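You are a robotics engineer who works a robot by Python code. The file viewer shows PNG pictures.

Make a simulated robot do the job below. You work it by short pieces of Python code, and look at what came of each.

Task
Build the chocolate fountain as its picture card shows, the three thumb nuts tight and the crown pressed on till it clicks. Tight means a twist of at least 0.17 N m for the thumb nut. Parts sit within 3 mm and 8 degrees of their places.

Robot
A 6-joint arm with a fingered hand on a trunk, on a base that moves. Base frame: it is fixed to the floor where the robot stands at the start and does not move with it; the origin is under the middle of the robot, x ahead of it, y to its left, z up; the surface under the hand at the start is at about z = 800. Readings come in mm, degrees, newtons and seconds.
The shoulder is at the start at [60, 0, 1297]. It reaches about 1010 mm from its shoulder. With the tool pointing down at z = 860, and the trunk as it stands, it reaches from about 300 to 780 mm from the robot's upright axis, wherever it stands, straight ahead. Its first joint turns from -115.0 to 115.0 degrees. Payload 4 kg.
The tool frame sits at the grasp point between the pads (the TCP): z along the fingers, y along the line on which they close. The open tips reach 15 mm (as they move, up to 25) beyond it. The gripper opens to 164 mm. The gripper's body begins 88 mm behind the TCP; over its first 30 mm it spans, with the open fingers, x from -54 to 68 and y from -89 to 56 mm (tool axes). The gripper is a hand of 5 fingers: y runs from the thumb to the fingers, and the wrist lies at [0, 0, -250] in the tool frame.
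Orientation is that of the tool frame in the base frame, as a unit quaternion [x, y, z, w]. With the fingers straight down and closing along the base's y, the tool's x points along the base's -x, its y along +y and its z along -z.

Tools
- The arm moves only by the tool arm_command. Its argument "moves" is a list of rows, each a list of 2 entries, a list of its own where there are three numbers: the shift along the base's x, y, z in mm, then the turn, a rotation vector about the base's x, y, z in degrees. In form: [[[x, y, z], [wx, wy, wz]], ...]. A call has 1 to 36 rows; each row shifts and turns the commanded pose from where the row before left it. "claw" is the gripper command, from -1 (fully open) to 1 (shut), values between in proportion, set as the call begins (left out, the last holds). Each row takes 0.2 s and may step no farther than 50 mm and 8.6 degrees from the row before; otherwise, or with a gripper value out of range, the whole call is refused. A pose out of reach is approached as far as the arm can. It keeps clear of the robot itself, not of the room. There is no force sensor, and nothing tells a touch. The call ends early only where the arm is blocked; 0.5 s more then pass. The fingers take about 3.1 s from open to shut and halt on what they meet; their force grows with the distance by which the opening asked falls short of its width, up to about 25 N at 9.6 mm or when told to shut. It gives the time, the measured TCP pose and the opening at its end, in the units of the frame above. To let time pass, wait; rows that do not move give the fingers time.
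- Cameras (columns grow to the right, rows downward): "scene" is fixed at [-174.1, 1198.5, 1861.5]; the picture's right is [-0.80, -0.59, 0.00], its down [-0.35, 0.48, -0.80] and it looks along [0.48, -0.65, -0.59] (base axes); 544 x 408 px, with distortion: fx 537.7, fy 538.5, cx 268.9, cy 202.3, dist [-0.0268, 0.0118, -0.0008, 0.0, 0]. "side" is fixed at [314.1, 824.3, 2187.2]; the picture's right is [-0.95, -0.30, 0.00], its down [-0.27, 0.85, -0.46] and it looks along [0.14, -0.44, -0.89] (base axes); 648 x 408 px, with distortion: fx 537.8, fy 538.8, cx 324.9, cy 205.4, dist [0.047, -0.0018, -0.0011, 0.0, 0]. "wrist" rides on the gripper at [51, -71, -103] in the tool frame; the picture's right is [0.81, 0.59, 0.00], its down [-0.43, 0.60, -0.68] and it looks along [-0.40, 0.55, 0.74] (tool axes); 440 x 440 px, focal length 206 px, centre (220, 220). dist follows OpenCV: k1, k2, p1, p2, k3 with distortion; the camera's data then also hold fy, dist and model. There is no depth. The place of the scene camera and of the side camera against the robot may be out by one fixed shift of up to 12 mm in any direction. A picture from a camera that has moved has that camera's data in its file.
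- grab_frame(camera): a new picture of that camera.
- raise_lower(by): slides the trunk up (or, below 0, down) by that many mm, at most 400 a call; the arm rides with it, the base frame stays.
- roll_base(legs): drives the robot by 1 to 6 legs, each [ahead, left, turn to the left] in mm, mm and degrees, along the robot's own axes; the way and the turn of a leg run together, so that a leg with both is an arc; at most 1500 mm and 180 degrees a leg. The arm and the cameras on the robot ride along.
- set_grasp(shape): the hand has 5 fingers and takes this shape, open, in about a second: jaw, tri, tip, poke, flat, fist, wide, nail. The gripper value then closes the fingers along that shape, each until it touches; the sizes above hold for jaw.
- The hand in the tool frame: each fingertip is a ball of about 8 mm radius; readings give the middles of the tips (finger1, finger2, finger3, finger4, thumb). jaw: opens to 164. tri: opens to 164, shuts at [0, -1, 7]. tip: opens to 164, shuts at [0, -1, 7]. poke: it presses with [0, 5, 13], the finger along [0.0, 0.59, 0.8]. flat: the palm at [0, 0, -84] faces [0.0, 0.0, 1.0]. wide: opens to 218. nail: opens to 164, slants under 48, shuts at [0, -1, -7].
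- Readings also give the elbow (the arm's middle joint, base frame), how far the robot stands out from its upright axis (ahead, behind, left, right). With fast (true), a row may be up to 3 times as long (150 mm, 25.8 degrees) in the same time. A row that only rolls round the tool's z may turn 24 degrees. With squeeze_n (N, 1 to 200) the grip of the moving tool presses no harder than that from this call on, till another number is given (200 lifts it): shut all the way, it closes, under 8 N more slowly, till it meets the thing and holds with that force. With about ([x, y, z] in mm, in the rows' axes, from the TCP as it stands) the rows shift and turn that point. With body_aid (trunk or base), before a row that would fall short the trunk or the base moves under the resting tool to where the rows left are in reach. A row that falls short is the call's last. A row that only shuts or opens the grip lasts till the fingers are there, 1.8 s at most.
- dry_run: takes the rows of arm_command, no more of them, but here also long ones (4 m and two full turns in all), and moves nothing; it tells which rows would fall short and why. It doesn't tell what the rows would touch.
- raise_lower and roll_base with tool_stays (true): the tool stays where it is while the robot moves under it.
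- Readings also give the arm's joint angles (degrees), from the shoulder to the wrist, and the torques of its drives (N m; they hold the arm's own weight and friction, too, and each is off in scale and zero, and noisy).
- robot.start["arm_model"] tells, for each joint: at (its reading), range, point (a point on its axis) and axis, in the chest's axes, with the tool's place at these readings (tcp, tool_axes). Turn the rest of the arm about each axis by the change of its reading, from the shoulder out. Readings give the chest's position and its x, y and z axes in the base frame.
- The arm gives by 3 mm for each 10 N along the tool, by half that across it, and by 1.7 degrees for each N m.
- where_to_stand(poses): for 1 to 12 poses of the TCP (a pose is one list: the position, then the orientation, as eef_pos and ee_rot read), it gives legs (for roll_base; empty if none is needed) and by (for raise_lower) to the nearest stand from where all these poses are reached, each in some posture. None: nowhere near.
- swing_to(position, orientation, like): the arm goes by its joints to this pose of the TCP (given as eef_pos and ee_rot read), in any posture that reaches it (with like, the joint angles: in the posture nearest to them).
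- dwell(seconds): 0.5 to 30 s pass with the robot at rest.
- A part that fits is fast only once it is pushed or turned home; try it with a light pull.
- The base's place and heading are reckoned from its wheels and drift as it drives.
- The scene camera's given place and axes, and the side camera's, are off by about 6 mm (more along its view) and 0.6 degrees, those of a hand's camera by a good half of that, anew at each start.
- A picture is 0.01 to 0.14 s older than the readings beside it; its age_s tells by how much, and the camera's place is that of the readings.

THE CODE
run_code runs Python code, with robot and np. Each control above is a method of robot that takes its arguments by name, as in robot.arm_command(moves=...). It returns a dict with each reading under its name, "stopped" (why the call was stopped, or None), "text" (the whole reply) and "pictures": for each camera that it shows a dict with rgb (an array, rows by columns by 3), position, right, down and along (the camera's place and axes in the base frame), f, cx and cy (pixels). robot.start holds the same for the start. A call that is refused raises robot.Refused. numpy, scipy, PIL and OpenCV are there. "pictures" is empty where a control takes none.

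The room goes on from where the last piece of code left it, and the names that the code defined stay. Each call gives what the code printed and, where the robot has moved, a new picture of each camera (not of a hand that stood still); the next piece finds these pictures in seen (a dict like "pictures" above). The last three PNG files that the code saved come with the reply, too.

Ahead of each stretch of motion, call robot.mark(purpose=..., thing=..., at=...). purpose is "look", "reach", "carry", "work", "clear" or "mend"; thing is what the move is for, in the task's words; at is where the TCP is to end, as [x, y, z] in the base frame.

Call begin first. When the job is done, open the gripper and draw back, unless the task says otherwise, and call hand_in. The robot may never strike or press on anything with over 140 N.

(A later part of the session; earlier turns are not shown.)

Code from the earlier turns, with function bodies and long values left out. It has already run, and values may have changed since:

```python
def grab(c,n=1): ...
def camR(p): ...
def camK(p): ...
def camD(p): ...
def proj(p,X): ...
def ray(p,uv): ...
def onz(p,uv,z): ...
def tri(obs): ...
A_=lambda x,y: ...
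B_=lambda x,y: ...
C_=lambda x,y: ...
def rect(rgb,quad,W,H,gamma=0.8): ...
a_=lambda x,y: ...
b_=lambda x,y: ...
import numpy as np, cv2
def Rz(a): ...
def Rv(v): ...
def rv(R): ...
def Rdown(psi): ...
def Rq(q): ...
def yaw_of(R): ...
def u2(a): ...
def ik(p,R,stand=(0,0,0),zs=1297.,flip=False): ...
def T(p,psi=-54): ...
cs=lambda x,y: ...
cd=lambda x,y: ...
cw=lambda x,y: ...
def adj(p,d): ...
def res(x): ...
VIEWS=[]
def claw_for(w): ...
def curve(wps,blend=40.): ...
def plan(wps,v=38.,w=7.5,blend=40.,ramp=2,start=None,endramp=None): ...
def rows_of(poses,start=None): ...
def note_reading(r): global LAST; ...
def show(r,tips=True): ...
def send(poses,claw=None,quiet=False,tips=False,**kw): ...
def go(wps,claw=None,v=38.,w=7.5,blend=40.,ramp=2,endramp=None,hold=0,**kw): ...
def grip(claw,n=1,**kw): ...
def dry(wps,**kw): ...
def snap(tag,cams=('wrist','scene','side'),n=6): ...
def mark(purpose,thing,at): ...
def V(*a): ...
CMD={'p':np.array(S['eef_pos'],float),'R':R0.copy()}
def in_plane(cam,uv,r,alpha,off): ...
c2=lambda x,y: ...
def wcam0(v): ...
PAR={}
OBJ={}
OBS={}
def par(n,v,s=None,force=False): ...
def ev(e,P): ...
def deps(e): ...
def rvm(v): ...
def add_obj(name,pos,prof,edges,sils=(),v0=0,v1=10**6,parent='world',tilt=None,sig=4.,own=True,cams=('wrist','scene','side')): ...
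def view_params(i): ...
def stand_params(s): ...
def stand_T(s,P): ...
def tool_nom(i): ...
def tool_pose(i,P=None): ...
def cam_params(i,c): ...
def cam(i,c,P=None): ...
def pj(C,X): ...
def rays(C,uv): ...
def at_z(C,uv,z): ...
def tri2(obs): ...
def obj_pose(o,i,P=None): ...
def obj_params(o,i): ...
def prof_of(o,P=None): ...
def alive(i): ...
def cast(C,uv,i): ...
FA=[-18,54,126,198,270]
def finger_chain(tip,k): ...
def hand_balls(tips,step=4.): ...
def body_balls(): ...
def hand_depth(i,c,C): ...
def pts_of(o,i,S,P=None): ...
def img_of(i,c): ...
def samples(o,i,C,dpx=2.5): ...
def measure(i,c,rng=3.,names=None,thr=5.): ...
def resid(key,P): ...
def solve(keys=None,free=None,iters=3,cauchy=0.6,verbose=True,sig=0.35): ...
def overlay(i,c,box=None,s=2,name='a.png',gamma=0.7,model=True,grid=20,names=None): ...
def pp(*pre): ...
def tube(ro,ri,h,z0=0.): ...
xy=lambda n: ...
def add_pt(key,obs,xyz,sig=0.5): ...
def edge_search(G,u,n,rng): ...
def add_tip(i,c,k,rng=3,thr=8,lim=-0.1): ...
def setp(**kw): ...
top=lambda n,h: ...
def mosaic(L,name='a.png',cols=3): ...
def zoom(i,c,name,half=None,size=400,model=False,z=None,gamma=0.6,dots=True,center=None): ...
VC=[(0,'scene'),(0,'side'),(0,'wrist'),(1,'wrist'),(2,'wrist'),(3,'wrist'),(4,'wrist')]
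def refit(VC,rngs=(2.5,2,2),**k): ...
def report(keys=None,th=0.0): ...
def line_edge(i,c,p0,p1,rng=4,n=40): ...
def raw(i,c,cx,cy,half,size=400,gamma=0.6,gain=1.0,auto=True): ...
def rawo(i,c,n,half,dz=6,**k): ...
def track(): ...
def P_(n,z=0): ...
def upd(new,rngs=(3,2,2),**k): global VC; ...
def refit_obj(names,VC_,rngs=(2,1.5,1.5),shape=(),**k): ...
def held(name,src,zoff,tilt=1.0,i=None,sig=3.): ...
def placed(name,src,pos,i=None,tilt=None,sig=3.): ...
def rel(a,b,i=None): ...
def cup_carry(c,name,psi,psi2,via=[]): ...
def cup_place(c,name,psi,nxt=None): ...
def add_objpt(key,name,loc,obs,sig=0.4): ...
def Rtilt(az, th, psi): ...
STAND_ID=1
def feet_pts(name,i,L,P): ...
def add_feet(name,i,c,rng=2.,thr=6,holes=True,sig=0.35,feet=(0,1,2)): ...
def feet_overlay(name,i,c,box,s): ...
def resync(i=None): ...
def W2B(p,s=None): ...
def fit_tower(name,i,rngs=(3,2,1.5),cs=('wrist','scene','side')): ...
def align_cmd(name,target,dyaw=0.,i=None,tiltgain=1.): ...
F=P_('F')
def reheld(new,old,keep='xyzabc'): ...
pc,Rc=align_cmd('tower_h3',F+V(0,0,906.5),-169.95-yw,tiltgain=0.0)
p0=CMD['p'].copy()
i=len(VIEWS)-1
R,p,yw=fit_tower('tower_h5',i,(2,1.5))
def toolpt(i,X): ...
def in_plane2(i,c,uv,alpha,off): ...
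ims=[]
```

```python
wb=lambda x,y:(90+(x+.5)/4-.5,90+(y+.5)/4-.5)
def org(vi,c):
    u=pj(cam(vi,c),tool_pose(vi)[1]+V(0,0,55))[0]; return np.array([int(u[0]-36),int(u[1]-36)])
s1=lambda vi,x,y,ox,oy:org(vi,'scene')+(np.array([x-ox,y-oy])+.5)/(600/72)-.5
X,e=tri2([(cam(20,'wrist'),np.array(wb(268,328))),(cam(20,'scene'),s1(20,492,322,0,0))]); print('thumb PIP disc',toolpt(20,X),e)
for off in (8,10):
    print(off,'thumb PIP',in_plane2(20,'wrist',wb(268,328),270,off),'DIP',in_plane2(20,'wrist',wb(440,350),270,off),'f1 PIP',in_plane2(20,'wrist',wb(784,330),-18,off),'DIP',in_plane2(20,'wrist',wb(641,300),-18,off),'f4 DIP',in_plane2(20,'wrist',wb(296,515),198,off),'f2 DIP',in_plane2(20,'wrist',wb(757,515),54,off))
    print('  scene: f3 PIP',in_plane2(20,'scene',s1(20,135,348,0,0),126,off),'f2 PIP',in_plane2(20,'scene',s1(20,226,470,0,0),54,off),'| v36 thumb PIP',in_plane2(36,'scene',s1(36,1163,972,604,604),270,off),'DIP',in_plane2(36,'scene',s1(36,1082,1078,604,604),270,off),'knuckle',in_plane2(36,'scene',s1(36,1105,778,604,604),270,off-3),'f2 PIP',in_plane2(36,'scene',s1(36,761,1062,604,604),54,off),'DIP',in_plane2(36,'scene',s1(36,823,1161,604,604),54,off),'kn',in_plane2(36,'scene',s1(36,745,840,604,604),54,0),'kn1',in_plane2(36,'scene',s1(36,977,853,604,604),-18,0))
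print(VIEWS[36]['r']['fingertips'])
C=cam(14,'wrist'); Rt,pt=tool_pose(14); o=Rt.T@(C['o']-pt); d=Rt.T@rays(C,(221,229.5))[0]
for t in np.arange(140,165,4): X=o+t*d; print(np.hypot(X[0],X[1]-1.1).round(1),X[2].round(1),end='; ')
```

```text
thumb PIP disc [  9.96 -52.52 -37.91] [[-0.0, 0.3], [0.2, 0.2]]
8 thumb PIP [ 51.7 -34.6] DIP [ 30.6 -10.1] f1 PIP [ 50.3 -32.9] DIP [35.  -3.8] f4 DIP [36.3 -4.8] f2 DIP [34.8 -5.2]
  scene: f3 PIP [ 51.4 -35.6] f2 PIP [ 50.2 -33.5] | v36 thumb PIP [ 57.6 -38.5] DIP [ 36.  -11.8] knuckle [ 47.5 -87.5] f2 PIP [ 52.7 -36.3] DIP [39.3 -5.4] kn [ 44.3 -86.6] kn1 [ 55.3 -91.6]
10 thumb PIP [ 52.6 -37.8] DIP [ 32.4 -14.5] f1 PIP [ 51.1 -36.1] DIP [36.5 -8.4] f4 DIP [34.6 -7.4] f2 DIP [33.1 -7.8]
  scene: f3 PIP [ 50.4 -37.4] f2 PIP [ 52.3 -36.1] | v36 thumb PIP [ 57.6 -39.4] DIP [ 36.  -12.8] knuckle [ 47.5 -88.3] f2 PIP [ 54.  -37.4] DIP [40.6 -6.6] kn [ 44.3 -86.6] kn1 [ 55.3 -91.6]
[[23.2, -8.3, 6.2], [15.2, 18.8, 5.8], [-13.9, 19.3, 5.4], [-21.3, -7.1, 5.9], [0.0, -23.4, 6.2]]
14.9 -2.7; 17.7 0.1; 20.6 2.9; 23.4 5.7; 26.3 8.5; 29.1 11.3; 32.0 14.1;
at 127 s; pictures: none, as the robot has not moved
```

```python
src=r'''
def finger_chain(tip,k):
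    a=FA[k]; K=47*u2(a)+V(0,0,-88); tip=np.array(tip,float)
    e=u2(a); rt=tip@e; side=tip-rt*e-V(0,0,tip[2]); zt=tip[2]; R_=[8,18.6,24,34,48.5,65,90,116]
    if k==4: rp=np.interp(rt,R_,[44,52.6,57,63,70,73,72,85]); rd=np.interp(rt,R_,[22,32,36,44,55,67,83,106]); zd=-13
    else: rp=np.interp(rt,R_,[43,51.5,54.5,60.5,67,71,72,85]); rd=np.interp(rt,R_,[23,34.5,40,48,60,71,83,106]); zd=np.interp(rt,[48,90],[-7.5,-12])
    return [K,rp*e+0.5*side+V(0,0,-37.5+0.3*(zt-6.5)),rd*e+0.8*side+V(0,0,zd+0.8*(zt-6.5)),tip]
def tips_for(rt): return [rt*u2(a)+V(0,0,6.5) for a in FA]
def coll_balls(tips):
    B=[];N=[]
    for k,t in enumerate(tips):
        ch=finger_chain(t,k)
        for nm,a,b,r0,r1 in zip(('prox','mid','dist'),ch[:-1],ch[1:],(10,10,9.5),(10,9.5,9)):
            for s in np.linspace(0,1,int(np.linalg.norm(b-a)/3)+2): B.append(np.r_[a+(b-a)*s,r0+(r1-r0)*s]); N.append(f'f{k+1}{nm}')
    for a in range(0,360,6): B.append([*(43*u2(a)[:2]),-97,13]); N.append('palm'); B.append([*(36*u2(a)[:2]),-115,14]); N.append('palm')
    for r_ in (0,12,24,33):
        for a in range(0,360,20 if r_ else 360): B.append([*(r_*u2(a)[:2]),-95,11]); N.append('palm')
    for z in range(-130,-185,-6): B.append([0,0,z,33]); N.append('neck')
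    for z in range(-185,-275,-6): B.append([0,0,z,47]); N.append('wrist')
    for r_,rr in ((50,9),(62,9),(74,10),(86,14),(97,18)): B.append([*(r_*u2(-54)[:2]),-116,rr]); N.append('cam')
    return np.array(B,float),np.array(N)
def sdf_poly(q,pr):
    a=pr; b=np.roll(pr,-1,0); e=b-a; keep=~((a[:,0]<1e-6)&(b[:,0]<1e-6)); w=q[:,None]-a[None]
    t=np.clip((w*e).sum(2)/np.maximum((e*e).sum(1),1e-9),0,1); d=np.linalg.norm(w-t[...,None]*e,axis=2)[:,keep].min(1)
    with np.errstate(all='ignore'): cr=((a[:,1]>q[:,1:2])!=(b[:,1]>q[:,1:2]))&(q[:,0:1]<a[:,0]+(q[:,1:2]-a[:,1])*e[:,0]/e[:,1])
    return np.where(cr.sum(1)%2==1,-d,d)
BOXES={}
def scene_sdf(X,skip=(),only=None):
    i=len(VIEWS)-1; out={}
    for o in alive(i):
        if o['parent']!='world' or o['name'] in skip or (only and o['name'] not in only): continue
        R,p=obj_pose(o,i)
        if np.min(np.linalg.norm(X[:,:2]-p[:2],axis=1))>prof_of(o)[:,0].max()+90: continue
        L=(X-p)@R; out[o['name']]=sdf_poly(np.c_[np.hypot(L[:,0],L[:,1]),L[:,2]],prof_of(o))
    for n,(c,Rb,h) in BOXES.items():
        if n in skip or (only and n not in only): continue
        q=np.abs((X-c)@Rb)-h; out[n]=np.linalg.norm(np.maximum(q,0),axis=1)+np.minimum(q.max(1),0)
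    return out
def clearance(p,R,tips,skip=(),only=None,top=3):
    B,N=coll_balls(tips if not np.isscalar(tips) else tips_for(tips)); X=B[:,:3]@R.T+p; res=[]
    for n,d in scene_sdf(X,skip,only).items():
        d=d-B[:,3]; j=np.argmin(d); res.append((round(float(d[j]),1),n,str(N[j])))
    return sorted(res)[:top]
def path_clear(poses,tips,skip=(),top=3,extra=None):
    res={}; p0,R0_=CMD['p'],CMD['R']; Rs,ts=stand_T(STAND_ID,PAR)
    for k,(p,R) in enumerate(poses):
        n=max(1,int(np.linalg.norm(p-p0)/12))
        for s in (np.arange(n)+1)/n:
            for d,nm,part in clearance(Rs@(p0+(p-p0)*s)+ts,Rs@Rv(rv(R@R0_.T)*s)@R0_,tips,skip,top=6):
                if nm not in res or d<res[nm][0]: res[nm]=(d,nm,part,k)
        p0,R0_=p,R
    return sorted(res.values())[:top]
def Rtilt(az,th,psi): return Rv(u2(az+90)*th)@Rdown(psi)
'''
open('col.py','w').write(src); exec(src)
i=len(VIEWS)-1
placed('tower2','tower_h5',['F.x','F.y','F.z0']); par('tower2.c',-170,0.3)
C=cam(25,'wrist'); zb=826
bc=[at_z(C,uv,zb) for uv in ((192.7,90),(287.5,60.5))]; print(bc, at_z(cam(0,'side'),B_(510,345),zb),at_z(cam(0,'side'),B_(525,187),zb),at_z(cam(0,'side'),B_(645,352),zb),at_z(cam(0,'side'),B_(657,192),zb))
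BOXES['table']=(V(600,250,777.3),Rz(10),V(280,520,20))
for k,a in enumerate((-50,70,190)): BOXES[f'foot{k}']=(P_('F',892)+47*u2(a),Rz(a),V(22,8,2))
nutz=894+10.2
for th in (9,11,13,15,17,20):
    out=[]
    for rt in (17.5,22.5):
        row=[]
        for b in (0,8,12,16,20):
            R=Rz(b)@Rtilt(70,th,-56); c=P_('F')+60*u2(70)+V(0,0,max(nutz,901.2+17.5*np.sin(np.radians(th)))+(0 if rt<20 else 3)); p=c-6.5*R[:,2]
            cl=clearance(p,R,rt,only=('tower2','basin'),top=2); d={n:(v_,pt_) for v_,n,pt_ in cl}; row.append(f"{d['tower2'][0]}{d['tower2'][1][:4]}/{d['basin'][0]}")
        out.append(' '.join(row))
    print(th,' || '.join(out))
print(robot.dry_run(moves=[[[0,0,1],[0,0,0]]]).keys())
```

```text
[array([660.14, -52.4 , 826.  ]), array([625.09,  82.83, 826.  ])] [719.64 108.56 826.  ] [756.86 -25.61 826.  ] [623.51  84.53 826.  ] [659.59 -51.48 826.  ]
9 1.8palm/2.3 -1.4f5pr/2.3 -4.5f5pr/2.3 -7.4f5pr/2.3 -10.3f5pr/2.3 || 1.8palm/2.7 -2.3f5pr/2.9 -5.8f5pr/3.1 -9.2f5pr/3.4 -11.6f5pr/3.8
11 5.6palm/2.0 -0.3f5pr/2.0 -3.4f5pr/2.0 -6.4f5pr/2.0 -9.2f5pr/2.0 || 5.5f5mi/1.8 -1.1f5pr/2.0 -4.4f5pr/2.2 -7.8f5pr/2.5 -10.8f5pr/2.9
13 7.1f5mi/2.0 1.1f5pr/2.0 -1.9f5pr/2.0 -4.8f5pr/2.0 -7.6f5pr/2.0 || 6.5f5mi/1.1 0.3f5mi/1.3 -3.0f5pr/1.5 -6.2f5pr/1.8 -9.1f5mi/2.1
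15 8.4f5mi/2.0 2.6f5pr/2.0 -0.3f5pr/2.0 -3.1f5pr/2.0 -5.9f5pr/2.0 || 7.5f4mi/0.4 1.6f5mi/0.6 -1.5f5mi/0.8 -4.5f5mi/1.1 -7.5f5mi/1.5
17 9.6f4mi/1.3 4.1f5pr/1.4 1.3f5pr/1.7 -1.4f5pr/2.0 -4.1f5pr/2.0 || 8.6f4mi/-0.3 3.1f5mi/-0.1 0.2f5mi/0.1 -2.7f5mi/0.4 -5.4f5mi/0.8
20 11.4f4mi/-0.5 6.6f5mi/-0.3 4.0f5mi/-0.1 1.5f5mi/0.2 -1.0f5mi/0.5 || 10.1f4mi/-1.9 5.3f5mi/-1.7 2.6f5mi/-1.5 -0.1f5mi/-1.2 -2.7f5mi/-0.8
dict_keys(['stopped', 'text', 'every row is in reach', 'fingertips at the last pose, as now bent (base frame)', 'pictures'])
at 127 s; pictures: scene, wrist, side
```

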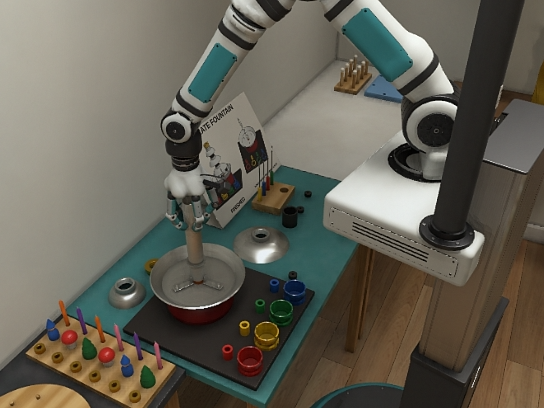

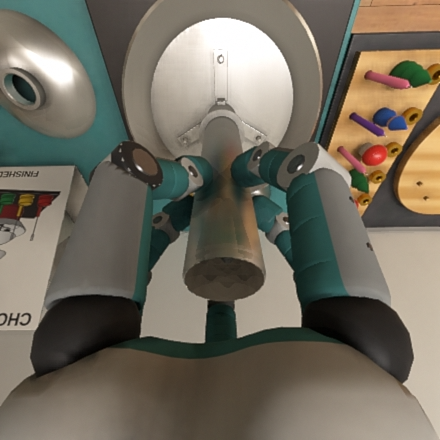

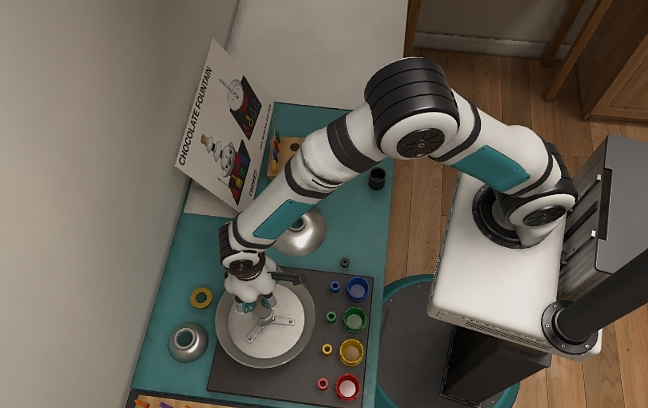

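```python
zB=PAR['zB']
c1=at_z(cam(4,'wrist'),(205.0,96.5),zB); c1b=at_z(cam(16,'wrist'),(289.5,181),zB); c2=at_z(cam(33,'wrist'),(137.8,125.6),zB); c3=at_z(cam(0,'side'),B_(268,1195),zB); c4=at_z(cam(0,'side'),B_(383,684),zB)
ex,ey=u2(10.1),u2(100.1)
for c in (c1,c1b,c2,c3,c4): d=c-P_('F',zB); print(c,(d@ex).round(1),(d@ey).round(1))
print('nutC in board frame',(P_('nutC')-P_('F'))@ex,(P_('nutC')-P_('F'))@ey); pp('nutA','nutB','nutC')
BOXES['board']=(P_('F',806)+ex*(-255+120)/2+ey*0,Rz(10.1),V((255+120)/2,170,9))
BOXES['block']=(V(690,29,811.5),Rz(14.5),V(50,70,14.5))
TL,TR,BR,BL=V(872,270,1060),V(951,-152,1060),V(807,-180,800),V(727,245,800)
a=(TR-TL)/np.linalg.norm(TR-TL); b=(TL-BL)/np.linalg.norm(TL-BL); b-=a*(a@b); b/=np.linalg.norm(b)
BOXES['card']=((TL+TR+BR+BL)/4,np.c_[a,b,np.cross(a,b)],V(217,151,2))
BOXES['wall']=(P_('F',1200)+ex*(314+50),Rz(10.1),V(50,900,600))
def nut_pose(c,R,zlow,rt=17.5):
    th=np.degrees(np.arccos(-R[2,2])); return V(c[0],c[1],zlow+rt*np.sin(np.radians(th)))-6.5*R[:,2]
ST=(62,290,0)
for n in ('nutA','nutB','nutC'):
    for low,a0 in (('f4',-18),('f2',126),('f1',198),('th',-90)):
        row=[]
        for az in range(-170,190,20):
            psi=az-a0; R=Rtilt(az,11.5,psi); p=nut_pose(P_(n),R,808.5)
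            cl=clearance(p,R,24,skip=(n,'table'),top=1)[0]; q,m=ik(p,R,ST,1200)
            if cl[0]>4 and q is not None and abs(q[6])<160 and abs(q[4])<100: row.append(f"{az}:{cl[0]:.0f}/J6={q[5]:.0f},J7={q[6]:.0f}")
        print(n,low,' '.join(row))
```

```text
[343.1  314.49 815.41] -253.2 -166.6
[343.08 311.28 815.41] -253.8 -169.7
[712.47 379.24 815.41] 121.8 -167.6
[654.93 707.65 815.41] 122.7 165.8
[712.52 379.61 815.41] 121.9 -167.2
nutC in board frame -172.8766342911704 -203.39187622084808
nutA .x=613.92(0.24) .y=-63.80(0.23)
nutB .x=584.72(0.22) .y=25.61(0.21)
nutC .x=428.67(0.19) .y=292.32(0.20)
nutA f4 -170:8/J6=28,J7=7 -150:12/J6=34,J7=-14 -90:8/J6=51,J7=-65 -70:5/J6=55,J7=-81 -10:4/J6=57,J7=-128 130:11/J6=22,J7=95
nutA f2 -170:8/J6=28,J7=151 -150:15/J6=34,J7=130 -130:8/J6=40,J7=112 -110:9/J6=46,J7=95 -90:13/J6=51,J7=79 -70:5/J6=55,J7=63 -10:4/J6=57,J7=16 130:8/J6=22,J7=-121
nutA f1 -170:8/J6=28,J7=-137 -150:12/J6=34,J7=-158 -90:8/J6=51,J7=151 -70:7/J6=55,J7=135 -10:7/J6=57,J7=88 130:8/J6=22,J7=-49
nutA th -170:8/J6=28,J7=-65 -150:12/J6=34,J7=-86 -90:8/J6=51,J7=-137 -70:5/J6=55,J7=-153 -10:4/J6=57,J7=160 130:8/J6=22,J7=23
nutB f4 -90:8/J6=41,J7=-64
nutB f2 -90:8/J6=41,J7=80
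nutB f1 -90:10/J6=41,J7=152
nutB th -90:8/J6=41,J7=-136
nutC f4 
nutC f2 
nutC f1 
nutC th
at 127 s; pictures: none, as the robot has not moved
```

```python
BOXES['board']=(P_('F',806.4)+ex*(-254+122)/2,Rz(10.1),V(188,167.7,9))
for n in ('nutB','nutC'):
    for az in range(-180,180,12):
        psi=az+18; R=Rtilt(az,11.5,psi); p=nut_pose(P_(n),R,808.5)
        cl=clearance(p,R,23.5,skip=(n,'table'),top=2); q,m=ik(p,R,ST,1200)
        if cl[0][0]>0: print(n,az,cl,q[[3,4,5]].round())
for az,psi in ((-50,-32),(70,-56),(190,-8),(190,-80)):
    R=Rtilt(az,11.5,psi); p=nut_pose(P_('F')+60*u2(az),R,902); print(az,psi,clearance(p,R,23.5,skip=('st1','st2','st3'),top=4),ik(p,R,ST,1200)[0].round())
```

```text
nutB -168 [(3.4, 'sp1', 'f5mid'), (14.6, 'block', 'f1mid')] [107.  25.  19.]
nutB -156 [(5.7, 'sp1', 'f1mid'), (12.2, 'block', 'f2mid')] [105.  26.  23.]
nutB -96 [(5.9, 'sp1', 'f1mid'), (11.1, 'block', 'f3mid')] [95. 16. 39.]
nutB -84 [(5.6, 'block', 'f3mid'), (13.6, 'sp1', 'f2mid')] [93. 13. 42.]
nutB -72 [(2.0, 'block', 'f3mid'), (5.3, 'sp1', 'f2mid')] [91. 10. 44.]
nutB 60 [(0.1, 'sp1', 'f3prox'), (5.5, 'block', 'f5mid')] [ 99. -21.  33.]
nutC -144 [(3.0, 'board', 'f1dist'), (5.2, 'cupB2', 'f5prox')] [146. 140.  12.]
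nutC -132 [(1.3, 'board', 'f1dist'), (16.6, 'cupB2', 'f5prox')] [145. 123.  11.]
nutC -120 [(0.7, 'board', 'f1dist'), (16.3, 'cupB2', 'f1mid')] [143. 104.  11.]
nutC -108 [(1.0, 'board', 'f1dist'), (11.0, 'cupB2', 'f1mid')] [142.  85.  11.]
nutC -96 [(2.3, 'board', 'f1dist'), (8.8, 'cupB2', 'f1mid')] [140.  68.  12.]
nutC -84 [(4.6, 'board', 'f1dist'), (10.2, 'cupB2', 'f1mid')] [139.  53.  14.]
nutC -72 [(3.7, 'board', 'f2dist'), (14.8, 'cupB2', 'f1mid')] [137.  42.  16.]
nutC -60 [(1.7, 'board', 'f2dist'), (20.2, 'hB', 'f2mid')] [135.  32.  17.]
nutC -48 [(0.8, 'board', 'f2dist'), (19.1, 'hB', 'f2mid')] [134.  25.  19.]
nutC -36 [(0.8, 'board', 'f2dist'), (16.7, 'cupB2', 'f2mid')] [133.  18.  20.]
nutC -24 [(1.8, 'board', 'f2dist'), (11.3, 'cupB2', 'f2mid')] [132.  12.  21.]
nutC -12 [(0.6, 'board', 'f3dist'), (8.8, 'cupB2', 'f2mid')] [132.   6.  22.]
-50 -32 [(-0.8, 'basin', 'f4mid'), (5.9, 'tower2', 'f2mid'), (6.6, 'foot0', 'f4dist'), (15.8, 'aug2', 'f2mid')] [-16.  39.   0. 103.  15.  44. -53.]
70 -56 [(-0.8, 'basin', 'f2mid'), (5.8, 'tower2', 'f5mid'), (6.6, 'foot1', 'f2dist'), (15.8, 'aug2', 'f4mid')] [-35.  45.   0.  91.  -8.  54.   7.]
190 -8 [(-0.8, 'basin', 'f1mid'), (5.9, 'tower2', 'f4mid'), (6.6, 'foot2', 'f1dist'), (15.9, 'aug2', 'f3mid')] [-33.  25.   0. 129. -16.  16. -34.]
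190 -80 [(1.6, 'basin', 'f5dist'), (5.9, 'tower2', 'f3mid'), (6.6, 'foot2', 'f5dist'), (15.9, 'aug2', 'f2mid')] [-33.  25.   0. 129. -16.  16.  38.]
at 127 s; pictures: none, as the robot has not moved
```

```python
def B_R(R):
    Rs,ts=stand_T(STAND_ID,PAR); return Rs.T@R
def curoff(i=None):
    i=len(VIEWS)-1 if i is None else i
    Rt,pt=tool_pose(i); return W2B(pt)-VIEWS[i]['r']['cmd_p']
print(curoff())
mark('clear','tower',CMD['p']+V(0,0,80))
send(plan([(CMD['p']+V(-1.2,0.8,0.8),CMD['R'])],v=3,ramp=0)*5,claw=claw_for(60),tips=True)
Rn=Rtilt(-80,11.5,-62); pn=nut_pose(P_('nutC'),Rn,808.5)
pc=CMD['p'].copy()
wp=[(pc+V(0,0,95),B_R(Rdown(-45)),25),(pc+V(-60,-100,90),B_R(Rdown(-50)),60),(W2B(pn+V(0,0,45+200)),B_R(Rn))]
poses=plan(wp,v=36); print(path_clear(poses,38)); dry(wp,v=36)
```

```text
[1.09 0.52 0.34]
t=128.0 pos=[562.7, 522.2, 1088.3] d=[-0.4, 1.0, -0.3] dR=[-0.24, -0.11, -0.14] yaw=-44.9 w=60.4 q=[-27.4, 37.0, 0.0, 109.6, 1.2, 33.7, -18.9] tq=[0.95, -20.22, 0.15, -6.38, -0.07, -0.01, -0.04] zs=1398.0 
   tips [[35.7, -11.9, 7.1], [22.0, 29.2, 6.2], [-21.9, 29.9, 7.1], [-35.2, -12.1, 6.5], [-0.5, -37.8, 5.7]]
[(9.2, 'tower2', 'f2dist', 0), (22.0, 'aug2', 'f2dist', 1), (164.7, 'shaft', 'f3dist', 0)]
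13 every row is in reach
fingertips at the last pose, as now bent (base frame): [[402.0, 319.0, 1062.0], [445.0, 325.0, 1063.0], [466.0, 287.0, 1054.0], [435.0, 256.0, 1048.0], [395.0, 275.0, 1055.0]]
at 128 s; pictures: scene, wrist, side
```

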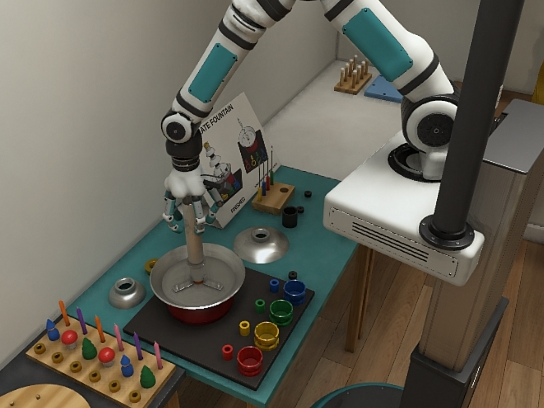

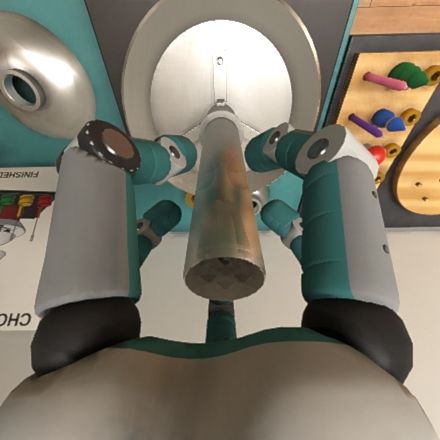

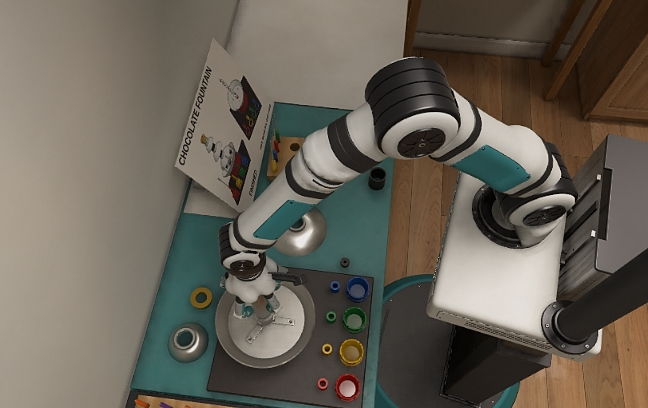

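```python
mark('reach','thumb nut',W2B(pn))
go(wp,v=36)
r=robot.raise_lower(by=-200); CMD['p']=CMD['p']+V(0,0,-200); note_reading(r); show(r)
snap('nutC_hover'); i=len(VIEWS)-1
upd([(i,'wrist'),(i,'scene'),(i,'side')],rngs=(3,2,1.5),verbose=False); refit(VC,(1.5,),verbose=False); pp('he.','s1.','nutC',f'v{i}.','z'); print(curoff(), rv(tool_pose(i)[0]@Rn.T))
overlay(i,'wrist',None,2,'a.png');
```

```text
t=131.2 pos=[429.0, 292.6, 1063.0] d=[0.4, 2.1, -0.4] dR=[-0.22, -0.19, -0.3] yaw=-62.7 w=60.1 q=[8.4, 26.6, 0.0, 141.0, 34.8, 19.0, -69.8] tq=[0.44, -14.71, 0.87, -3.28, 0.0, 0.08, -0.04] zs=1397.9 
t=134.2 pos=[428.6, 291.7, 862.3] d=[0.0, 1.2, -1.1] dR=[-0.22, -0.19, -0.3] yaw=-62.7 w=60.1 q=[8.4, 26.6, 0.0, 141.0, 34.7, 19.0, -69.7] tq=[1.11, -14.1, 0.41, -3.12, 0.1, 0.07, -0.05] zs=1198.2 
   tips [[36.3, -12.3, 6.7], [22.0, 29.2, 6.2], [-22.1, 32.0, 7.7], [-35.2, -12.1, 6.5], [-0.5, -37.8, 5.7]]
he. x=0.70(0.18) y=1.71(0.21) z=4.03(0.25) a=-0.13(0.02) b=-0.34(0.03) c=0.11(0.02) f=0.03(0.05)
s1. x=0.23(0.24) y=0.19(0.21) c=0.18(0.04)
nutC .x=428.59(0.18) .y=292.36(0.18)
v41. x=0.42(0.23) y=-0.39(0.23) z=0.14(0.14) a=-0.09(0.05) b=-0.19(0.06) c=-0.05(0.05)
z T=797.51(0.25) B=815.52(0.26)
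[1.08 0.94 0.17] [-0.23 -0.33 -0.26]
at 134 s; pictures: scene, wrist, side, a.png
```

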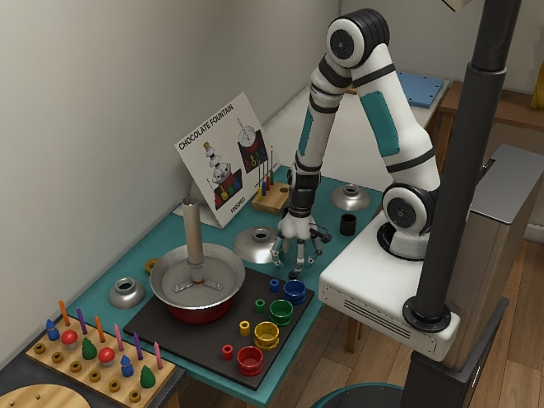

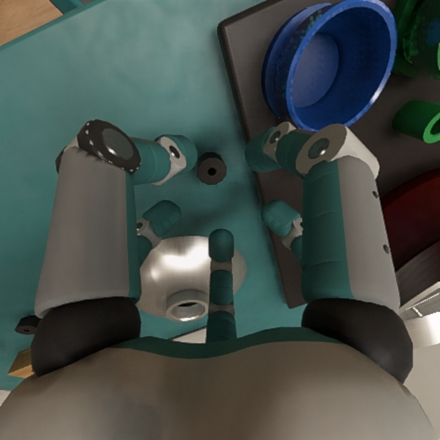

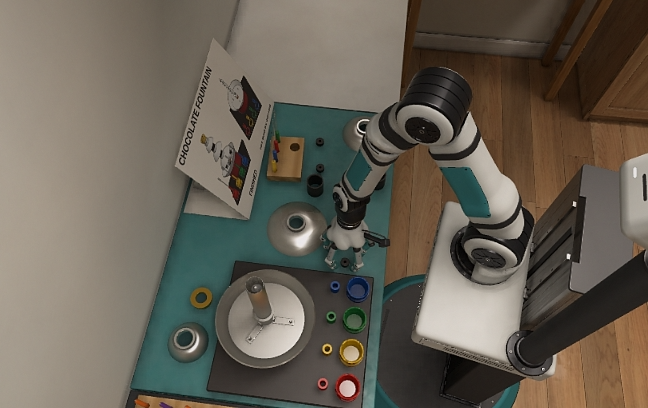

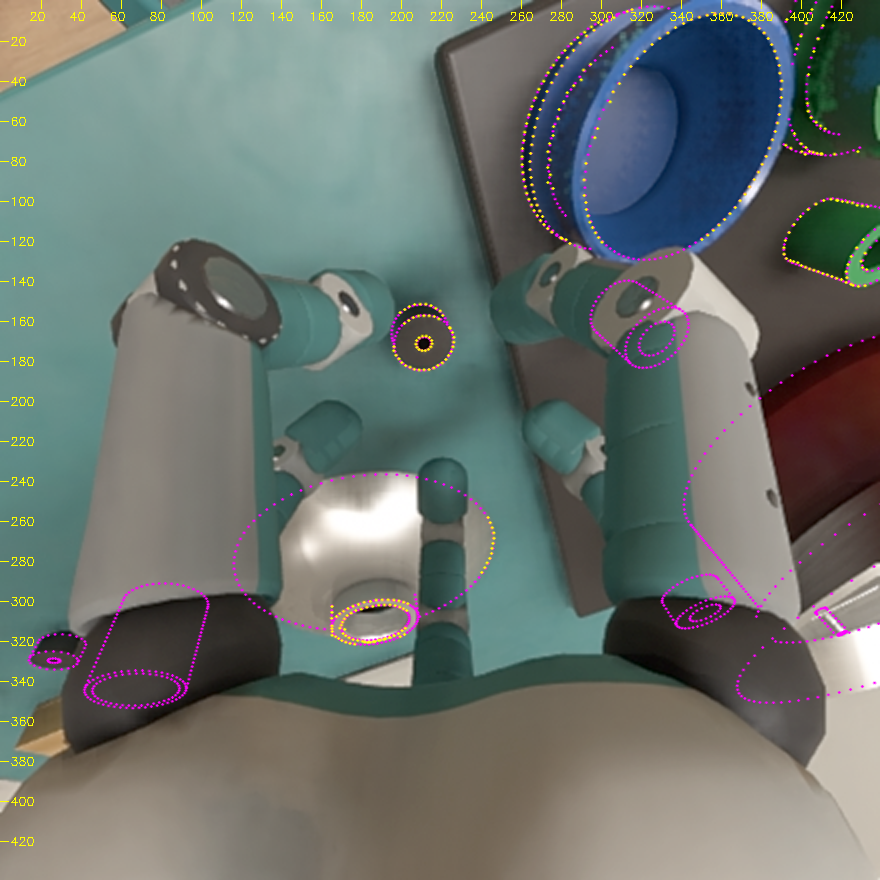

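```python
def resync(i=None):
    i=len(VIEWS)-1 if i is None else i
    Rt,pt=tool_pose(i); CMD['p']=W2B(pt); CMD['R']=B_R(Rt)
resync()
pn=nut_pose(P_('nutC'),Rn,808.5)
poses=plan([(W2B(pn+V(0,0,12)),B_R(Rn),3),(W2B(pn),B_R(Rn))],v=7,ramp=1)
send(poses,claw=claw_for(33),tips=True)
snap('nutC_low',cams=('wrist',)); i=len(VIEWS)-1
upd([(i,'wrist')],rngs=(2,1.5),verbose=False); print(tool_pose(i)[1]-pn); pp('nutC')
overlay(i,'wrist',(140,120,300,280),5,'a.png');
```

```text
t=136.1 pos=[427.7, 289.5, 818.0] d=[-0.9, -1.8, -0.4] dR=[-0.03, 0.35, -0.15] yaw=-62.7 w=34.0 q=[8.8, 35.6, 0.0, 138.3, 48.1, 14.7, -84.1] tq=[0.32, -15.24, 0.68, -1.4, 0.15, 0.24, -0.08] zs=1198.3 
   tips [[22.7, -7.0, 6.3], [14.1, 19.8, 6.6], [-14.0, 19.1, 5.6], [-22.4, -8.1, 5.7], [-0.6, -24.5, 6.0]]
[ 0.42 -1.18  0.61]
nutC .x=428.53(0.18) .y=292.36(0.18)
at 136 s; pictures: scene, wrist, side, a.png
```

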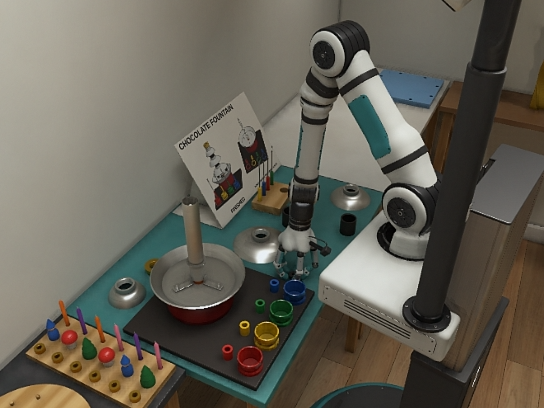

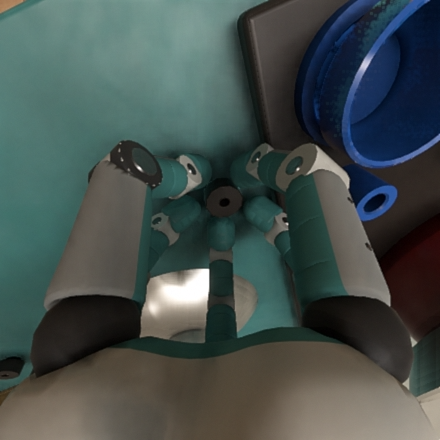

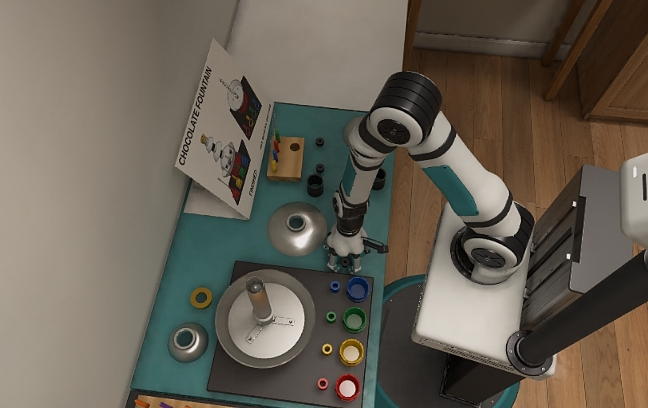

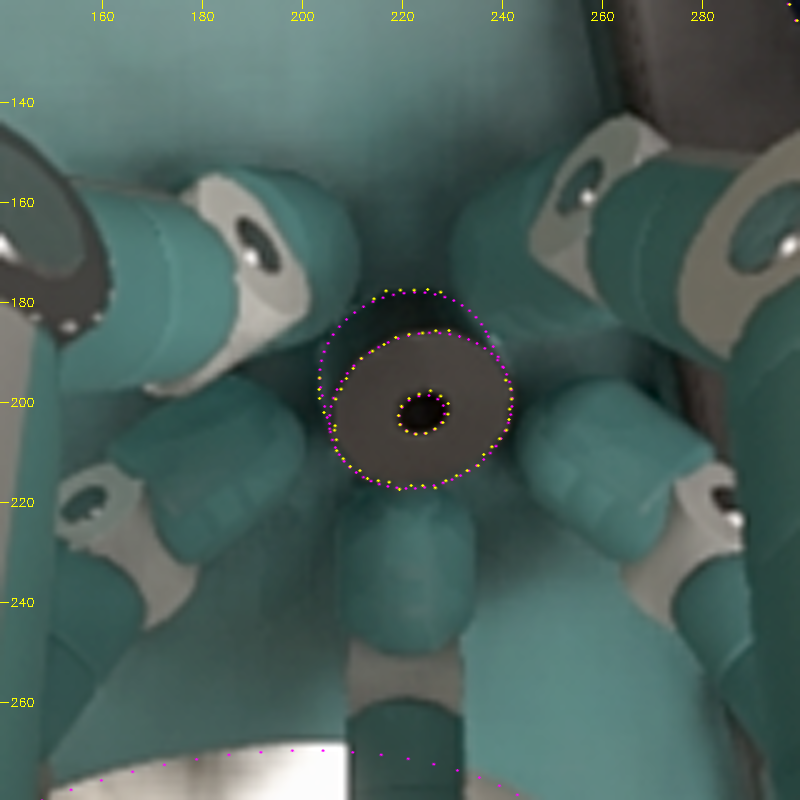

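```python
send([(CMD['p']+V(-0.3,1.0,-1.6),CMD['R'])]*2,tips=True)
grip(1,squeeze_n=8)
snap('nutC_grip',cams=('wrist',)); i0=len(VIEWS)-1
mark('carry','thumb nut',W2B(P_('st1',920)))
go([(CMD['p']+V(0,0,30),CMD['R'])],v=8,ramp=1,tips=True)
snap('nutC_lift',cams=('wrist',)); i=len(VIEWS)-1
def held_tilt(name,src,i,Rw,pw,isrc=None,sigp=(1.5,1.5,0.5),sigt=1.5):
    # object held with world pose (Rw,pw) at view isrc; its frame in the tool is kept as Rb
    o=OBJ[src]; o['v1']=min(o['v1'],i); Rt,pt=tool_pose(i if isrc is None else isrc); Rb=Rt.T@Rw; pl=Rb.T@Rt.T@(pw-pt)
    add_obj(name,list(pl),o['prof'],o['edges'],o['sils'],v0=i,parent='tool',tilt=sigt); OBJ[name]['Rb']=Rb
    for a,v_,s_ in zip('xyz',pl,sigp): par(f'{name}.{a}',v_,s_,force=True)
    for k in ('pol','force','chan','depthonly','nobottom'):
        if k in o: OBJ[name][k]=o[k]
OBJ['nutC']['v1']=i0
upd([(i0,'wrist')],rngs=(2,1.5),verbose=False); print(tool_pose(i0)[1]-pn)
held_tilt('nutC_g','nutC',i0,np.eye(3),P_('nutC',PAR['zT']))
refit_obj(['nutC_g'],[(i0,'wrist')]); print(obj_pose(OBJ['nutC_g'],i0)[1]-P_('nutC',PAR['zT'])); pp('nutC_g')
R_,p_=obj_pose(OBJ['nutC_g'],i0)
held_tilt('nutC_h','nutC_g',i,R_,p_,isrc=i0)
upd([(i,'wrist')],rngs=(2,1.5),verbose=False); pp('nutC_h')
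mosaic([overlay(k,'wrist',(190,165,255,230),7,None,gamma=0.5) for k in (i0-1,i0,i)]+[raw(k,'wrist',222,197,32,455,gamma=0.6) for k in (i0-1,i0,i)],cols=3)
```

```text
t=136.6 pos=[428.1, 290.8, 818.1] d=[-0.2, -1.5, 1.3] dR=[-0.17, -0.1, -0.13] yaw=-62.6 w=33.8 q=[8.6, 35.6, 0.0, 138.5, 48.8, 14.3, -84.7] tq=[-0.11, -14.45, 0.44, -0.88, -0.01, 0.54, 0.05] zs=1198.3 
   tips [[22.9, -7.8, 6.5], [14.1, 19.8, 6.6], [-14.0, 19.1, 5.6], [-22.1, -6.9, 4.7], [-0.6, -24.5, 6.0]]
t=137.7 pos=[427.5, 292.7, 817.4] d=[-0.8, 0.4, 0.6] dR=[-0.15, 0.14, -0.01] yaw=-62.5 w=22.1 q=[8.5, 35.8, 0.0, 138.4, 49.2, 14.3, -85.0] tq=[1.01, -15.24, 0.34, -1.51, -0.06, 0.43, 0.05] zs=1198.1 
   tips [[17.2, -6.1, 6.6], [10.3, 14.9, 5.6], [-10.5, 14.5, 6.3], [-16.5, -5.5, 4.8], [-0.1, -18.6, 6.1]]
t=139.7 pos=[428.1, 294.7, 844.3] d=[-0.2, 2.4, -2.5] dR=[-0.05, 0.11, -0.27] yaw=-62.8 w=22.9 q=[8.3, 30.2, 0.0, 140.1, 39.6, 17.3, -74.9] tq=[0.89, -15.21, 0.44, -3.02, 0.08, 0.19, 0.01] zs=1198.2 
   tips [[17.2, -6.1, 6.6], [10.3, 14.9, 5.6], [-11.1, 14.1, 6.2], [-16.5, -6.5, 4.8], [-0.7, -18.9, 5.6]]
[ 0.07  0.52 -0.97]
[-0.67  0.4   0.21]
nutC_g .x=-1.02(0.41) .y=1.15(0.33) .z=-19.70(0.42) .a=0.61(1.21) .b=0.15(0.77)
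nutC_h .x=-1.43(0.46) .y=0.70(0.37) .z=-19.49(0.44) .a=0.69(1.23) .b=0.69(0.77)
at 140 s; pictures: scene, wrist, side, a.png
```

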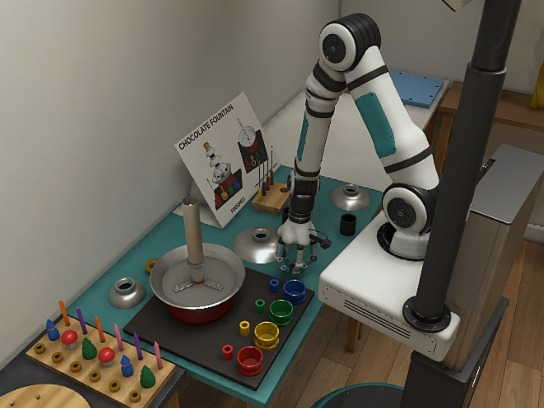

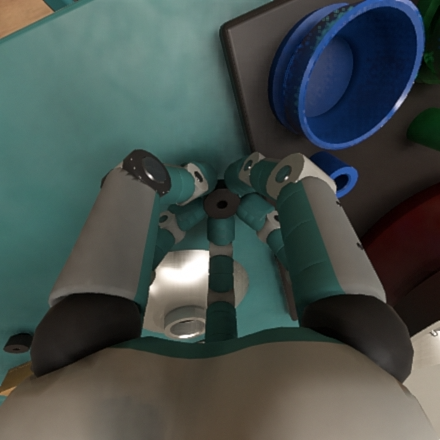

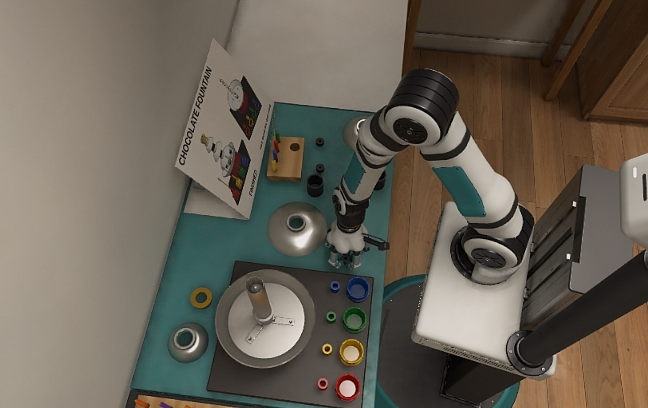

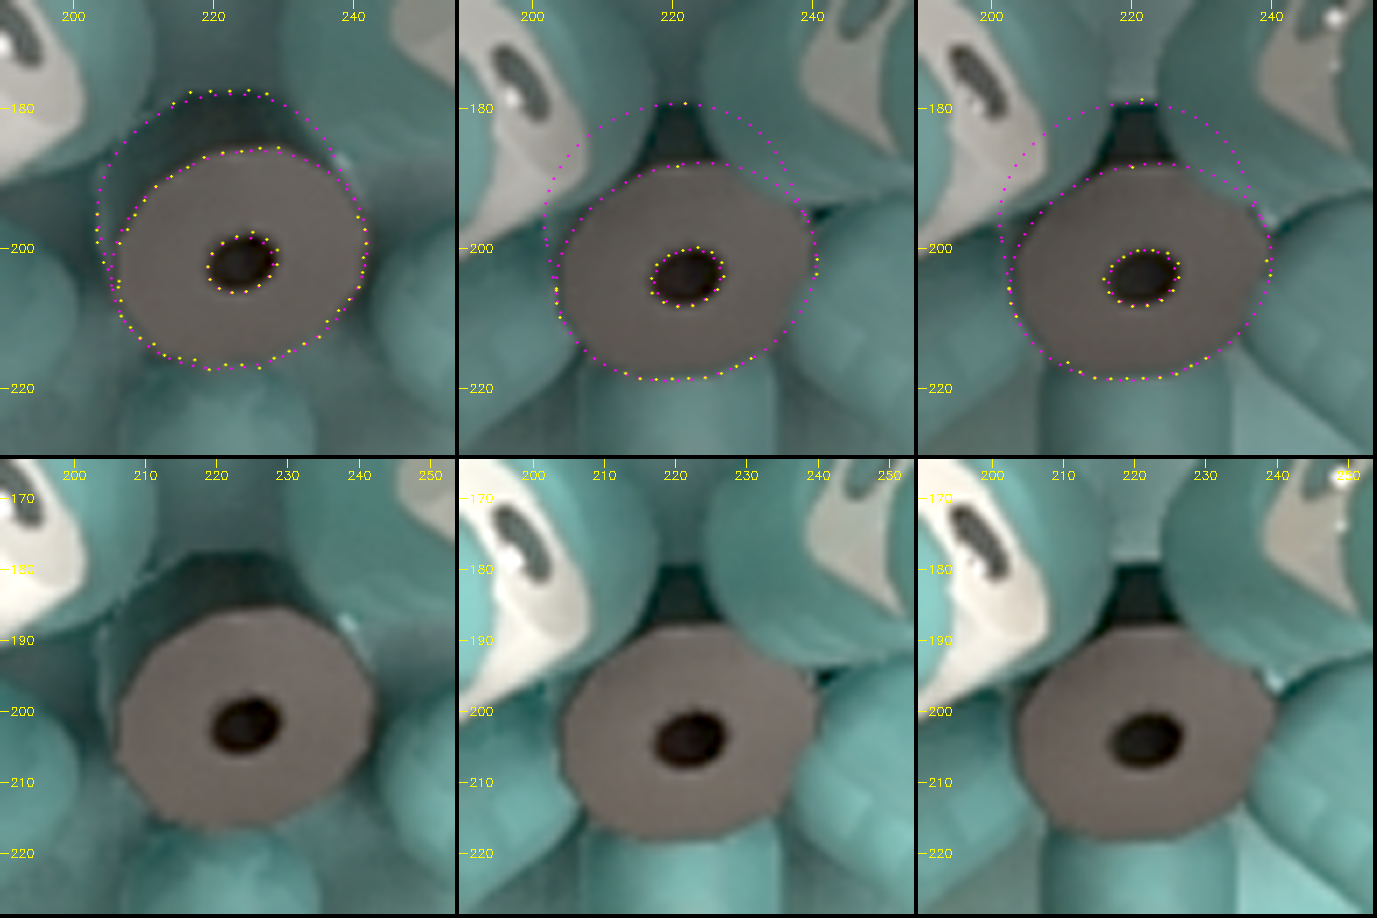

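```python
def stud(az): return P_('F')+60*u2(az+0.05)
def held_target(name,pw,Rw_tool,i=None):
    # tool pose (world) that puts the held object's origin at pw, with the given tool orientation
    i=len(VIEWS)-1 if i is None else i
    R,p=obj_pose(OBJ[name],i); Rt,pt=tool_pose(i); return np.array(pw,float)-Rw_tool@Rt.T@(p-pt)
def go_world(wps,tips_r,skip=(),check=True,minclear=1.0,**k):
    w2=[(W2B(w[0]),B_R(w[1]))+tuple(w[2:]) for w in wps]
    pk={a:k[a] for a in ('v','w','blend','ramp','endramp') if a in k}; poses=plan(w2,**pk); poses+=[poses[-1]]*k.get('hold',0)
    if check:
        cl=path_clear(poses,tips_r,skip); print('clear',cl)
        if cl and cl[0][0]<minclear: raise RuntimeError('too close')
        rr=robot.dry_run(moves=rows_of(poses)[:36])
        if 'every row is in reach' not in rr['text']: print(rr['text']); raise RuntimeError('reach')
    return send(poses,k.get('claw'),**{a:k[a] for a in k if a not in pk and a not in('claw','hold')})
az=-50; Rs1=Rz(30)@Rn
pt1=held_target('nutC_h',stud(az)+V(0,0,917),Rs1)
pw=tool_pose(len(VIEWS)-1)[1]
go_world([(V(pw[0]+20,pw[1]+5,965),Rn,60),(pt1+55*u2(az-15)+V(0,0,30),Rs1,30),(pt1+V(0,0,14),Rs1,10),(pt1,Rs1)],17.5,v=26,tips=True)
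snap('st1_hover'); i=len(VIEWS)-1
def reheld_t(new,old,sigp=(0.8,0.8,0.3),sigt=0.8):
    i=len(VIEWS)-1; R_,p_=obj_pose(OBJ[old],i-1); held_tilt(new,old,i,R_,p_,isrc=i-1,sigp=sigp,sigt=sigt)
for n in ('st1','st2','st3'): OBJ[n]['v1']=min(OBJ[n]['v1'],36)
upd([(i,'wrist'),(i,'scene'),(i,'side')],rngs=(3,2,1.5),verbose=False); pp('nutC_h',f'v{i}.')
R_,p_=obj_pose(OBJ['nutC_h'],i); print('nut-stud',p_-stud(az),'tilt',np.degrees(R_[:2,2]),curoff())
overlay(i,'wrist',None,2.2,'a.png');
```

```text
clear [(5.5, 'tower2', 'f1mid', 16), (18.8, 'st1', 'f4dist', 16), (20.2, 'aug2', 'palm', 16)]
t=143.6 pos=[603.4, 478.9, 936.9] d=[-0.4, 2.5, 0.4] dR=[-0.16, -0.07, -0.01] yaw=-32.5 w=24.1 q=[-16.3, 35.8, 0.0, 103.0, 14.4, 46.7, -52.1] tq=[0.51, -20.47, 0.83, -7.44, 0.2, 0.07, -0.03] zs=1197.0 
   tips [[17.1, -6.8, 5.9], [10.3, 14.9, 5.6], [-11.1, 14.1, 6.2], [-16.5, -6.5, 4.8], [-0.7, -18.9, 5.6]]
nutC_h .x=-1.61(0.43) .y=0.80(0.34) .z=-19.38(0.41) .a=0.95(1.14) .b=1.10(0.68)
v45. x=-0.13(0.17) y=-0.39(0.18) z=0.24(0.16) a=-0.01(0.07) b=-0.12(0.04) c=0.03(0.08)
nut-stud [  0.02   1.82 917.43] tilt [ 1.84 -0.96] [0.18 1.92 0.32]
at 144 s; pictures: scene, wrist, side, a.png
```

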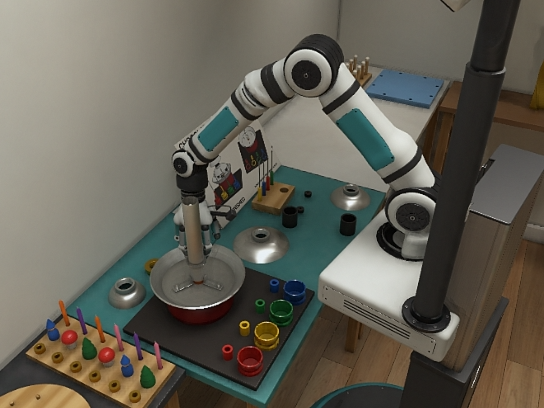

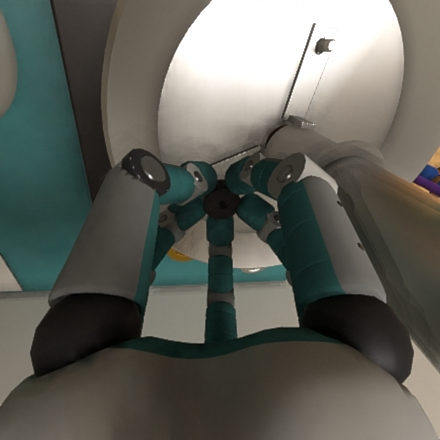

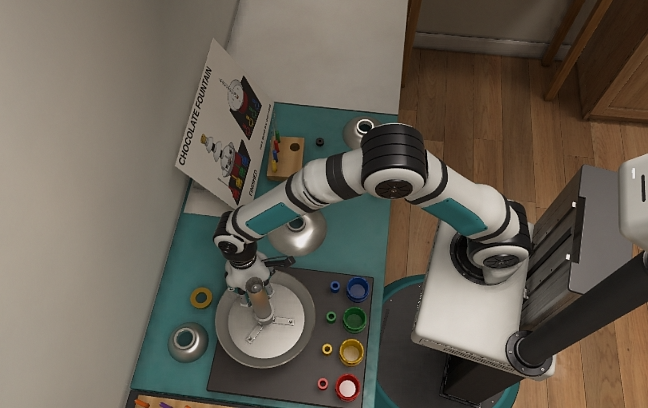

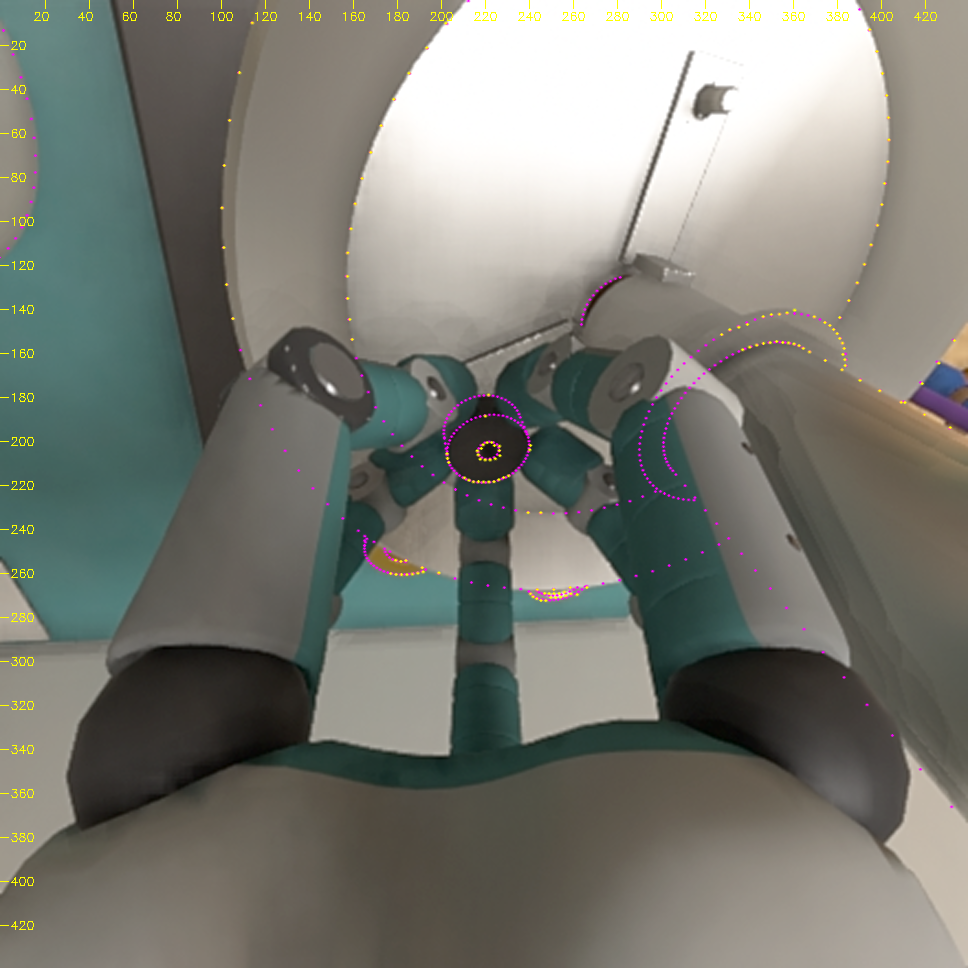

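```python
i=len(VIEWS)-1; C=cam(i,'wrist')
for z in (902,903,904,905): print(z,pj(C,stud(190)+V(0,0,z))[0])
def shift_to(name,target,i=None):
    i=len(VIEWS)-1 if i is None else i
    R_,p_=obj_pose(OBJ[name],i); Rs,ts=stand_T(STAND_ID,PAR); return CMD['p']+Rs.T@(np.array(target,float)-p_)
def nut_state(name,az,tag,cams=('wrist',),new=None,**k):
    snap(tag,cams=cams); i=len(VIEWS)-1
    if new: reheld_t(new,name,**k); name=new
    for rng in (2.5,1.5):
        for c in cams: measure(i,c,rng if c=='wrist' else rng*.6)
        solve([kk for kk in OBS if kk[0]==i or kk[2]==name],free=lambda n:n.split('.')[0] in(name,f'v{i}'),verbose=False)
    R_,p_=obj_pose(OBJ[name],i); print(tag,'nut-stud',p_-stud(az),'tilt',np.degrees(R_[:2,2]),'off',curoff(),'in hand',[round(PAR[f'{name}.{a}'],2) for a in 'xyzab'])
    return i
pc=shift_to('nutC_h',stud(az)+V(0,0,906.5))
go([(pc,CMD['R'])],v=4,ramp=1)
i=nut_state('nutC_h',az,'st1_near')
mosaic([raw(i-1,'wrist',326,45,16,gamma=1.5),raw(i,'wrist',222,197,32,gamma=0.6)],cols=2)
```

```text
902 [329.4   45.49]
903 [330.45  45.46]
904 [331.51  45.42]
905 [332.58  45.38]
t=144.9 pos=[603.6, 477.0, 923.8] d=[-0.2, 2.5, -1.8] dR=[-0.16, -0.07, -0.01] yaw=-32.5 w=23.7 q=[-16.1, 37.1, 0.0, 102.9, 14.8, 45.5, -52.8] tq=[0.74, -22.42, 0.24, -7.07, 0.09, 0.07, -0.01] zs=1197.0 
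st1_near nut-stud [  0.08   0.23 905.66] tilt [ 2.27 -0.89] off [ 0.43  2.11 -0.59] in hand [np.float64(-1.7), np.float64(0.9), np.float64(-19.32), np.float64(1.07), np.float64(1.41)]
at 145 s; pictures: scene, wrist, side, a.png
```

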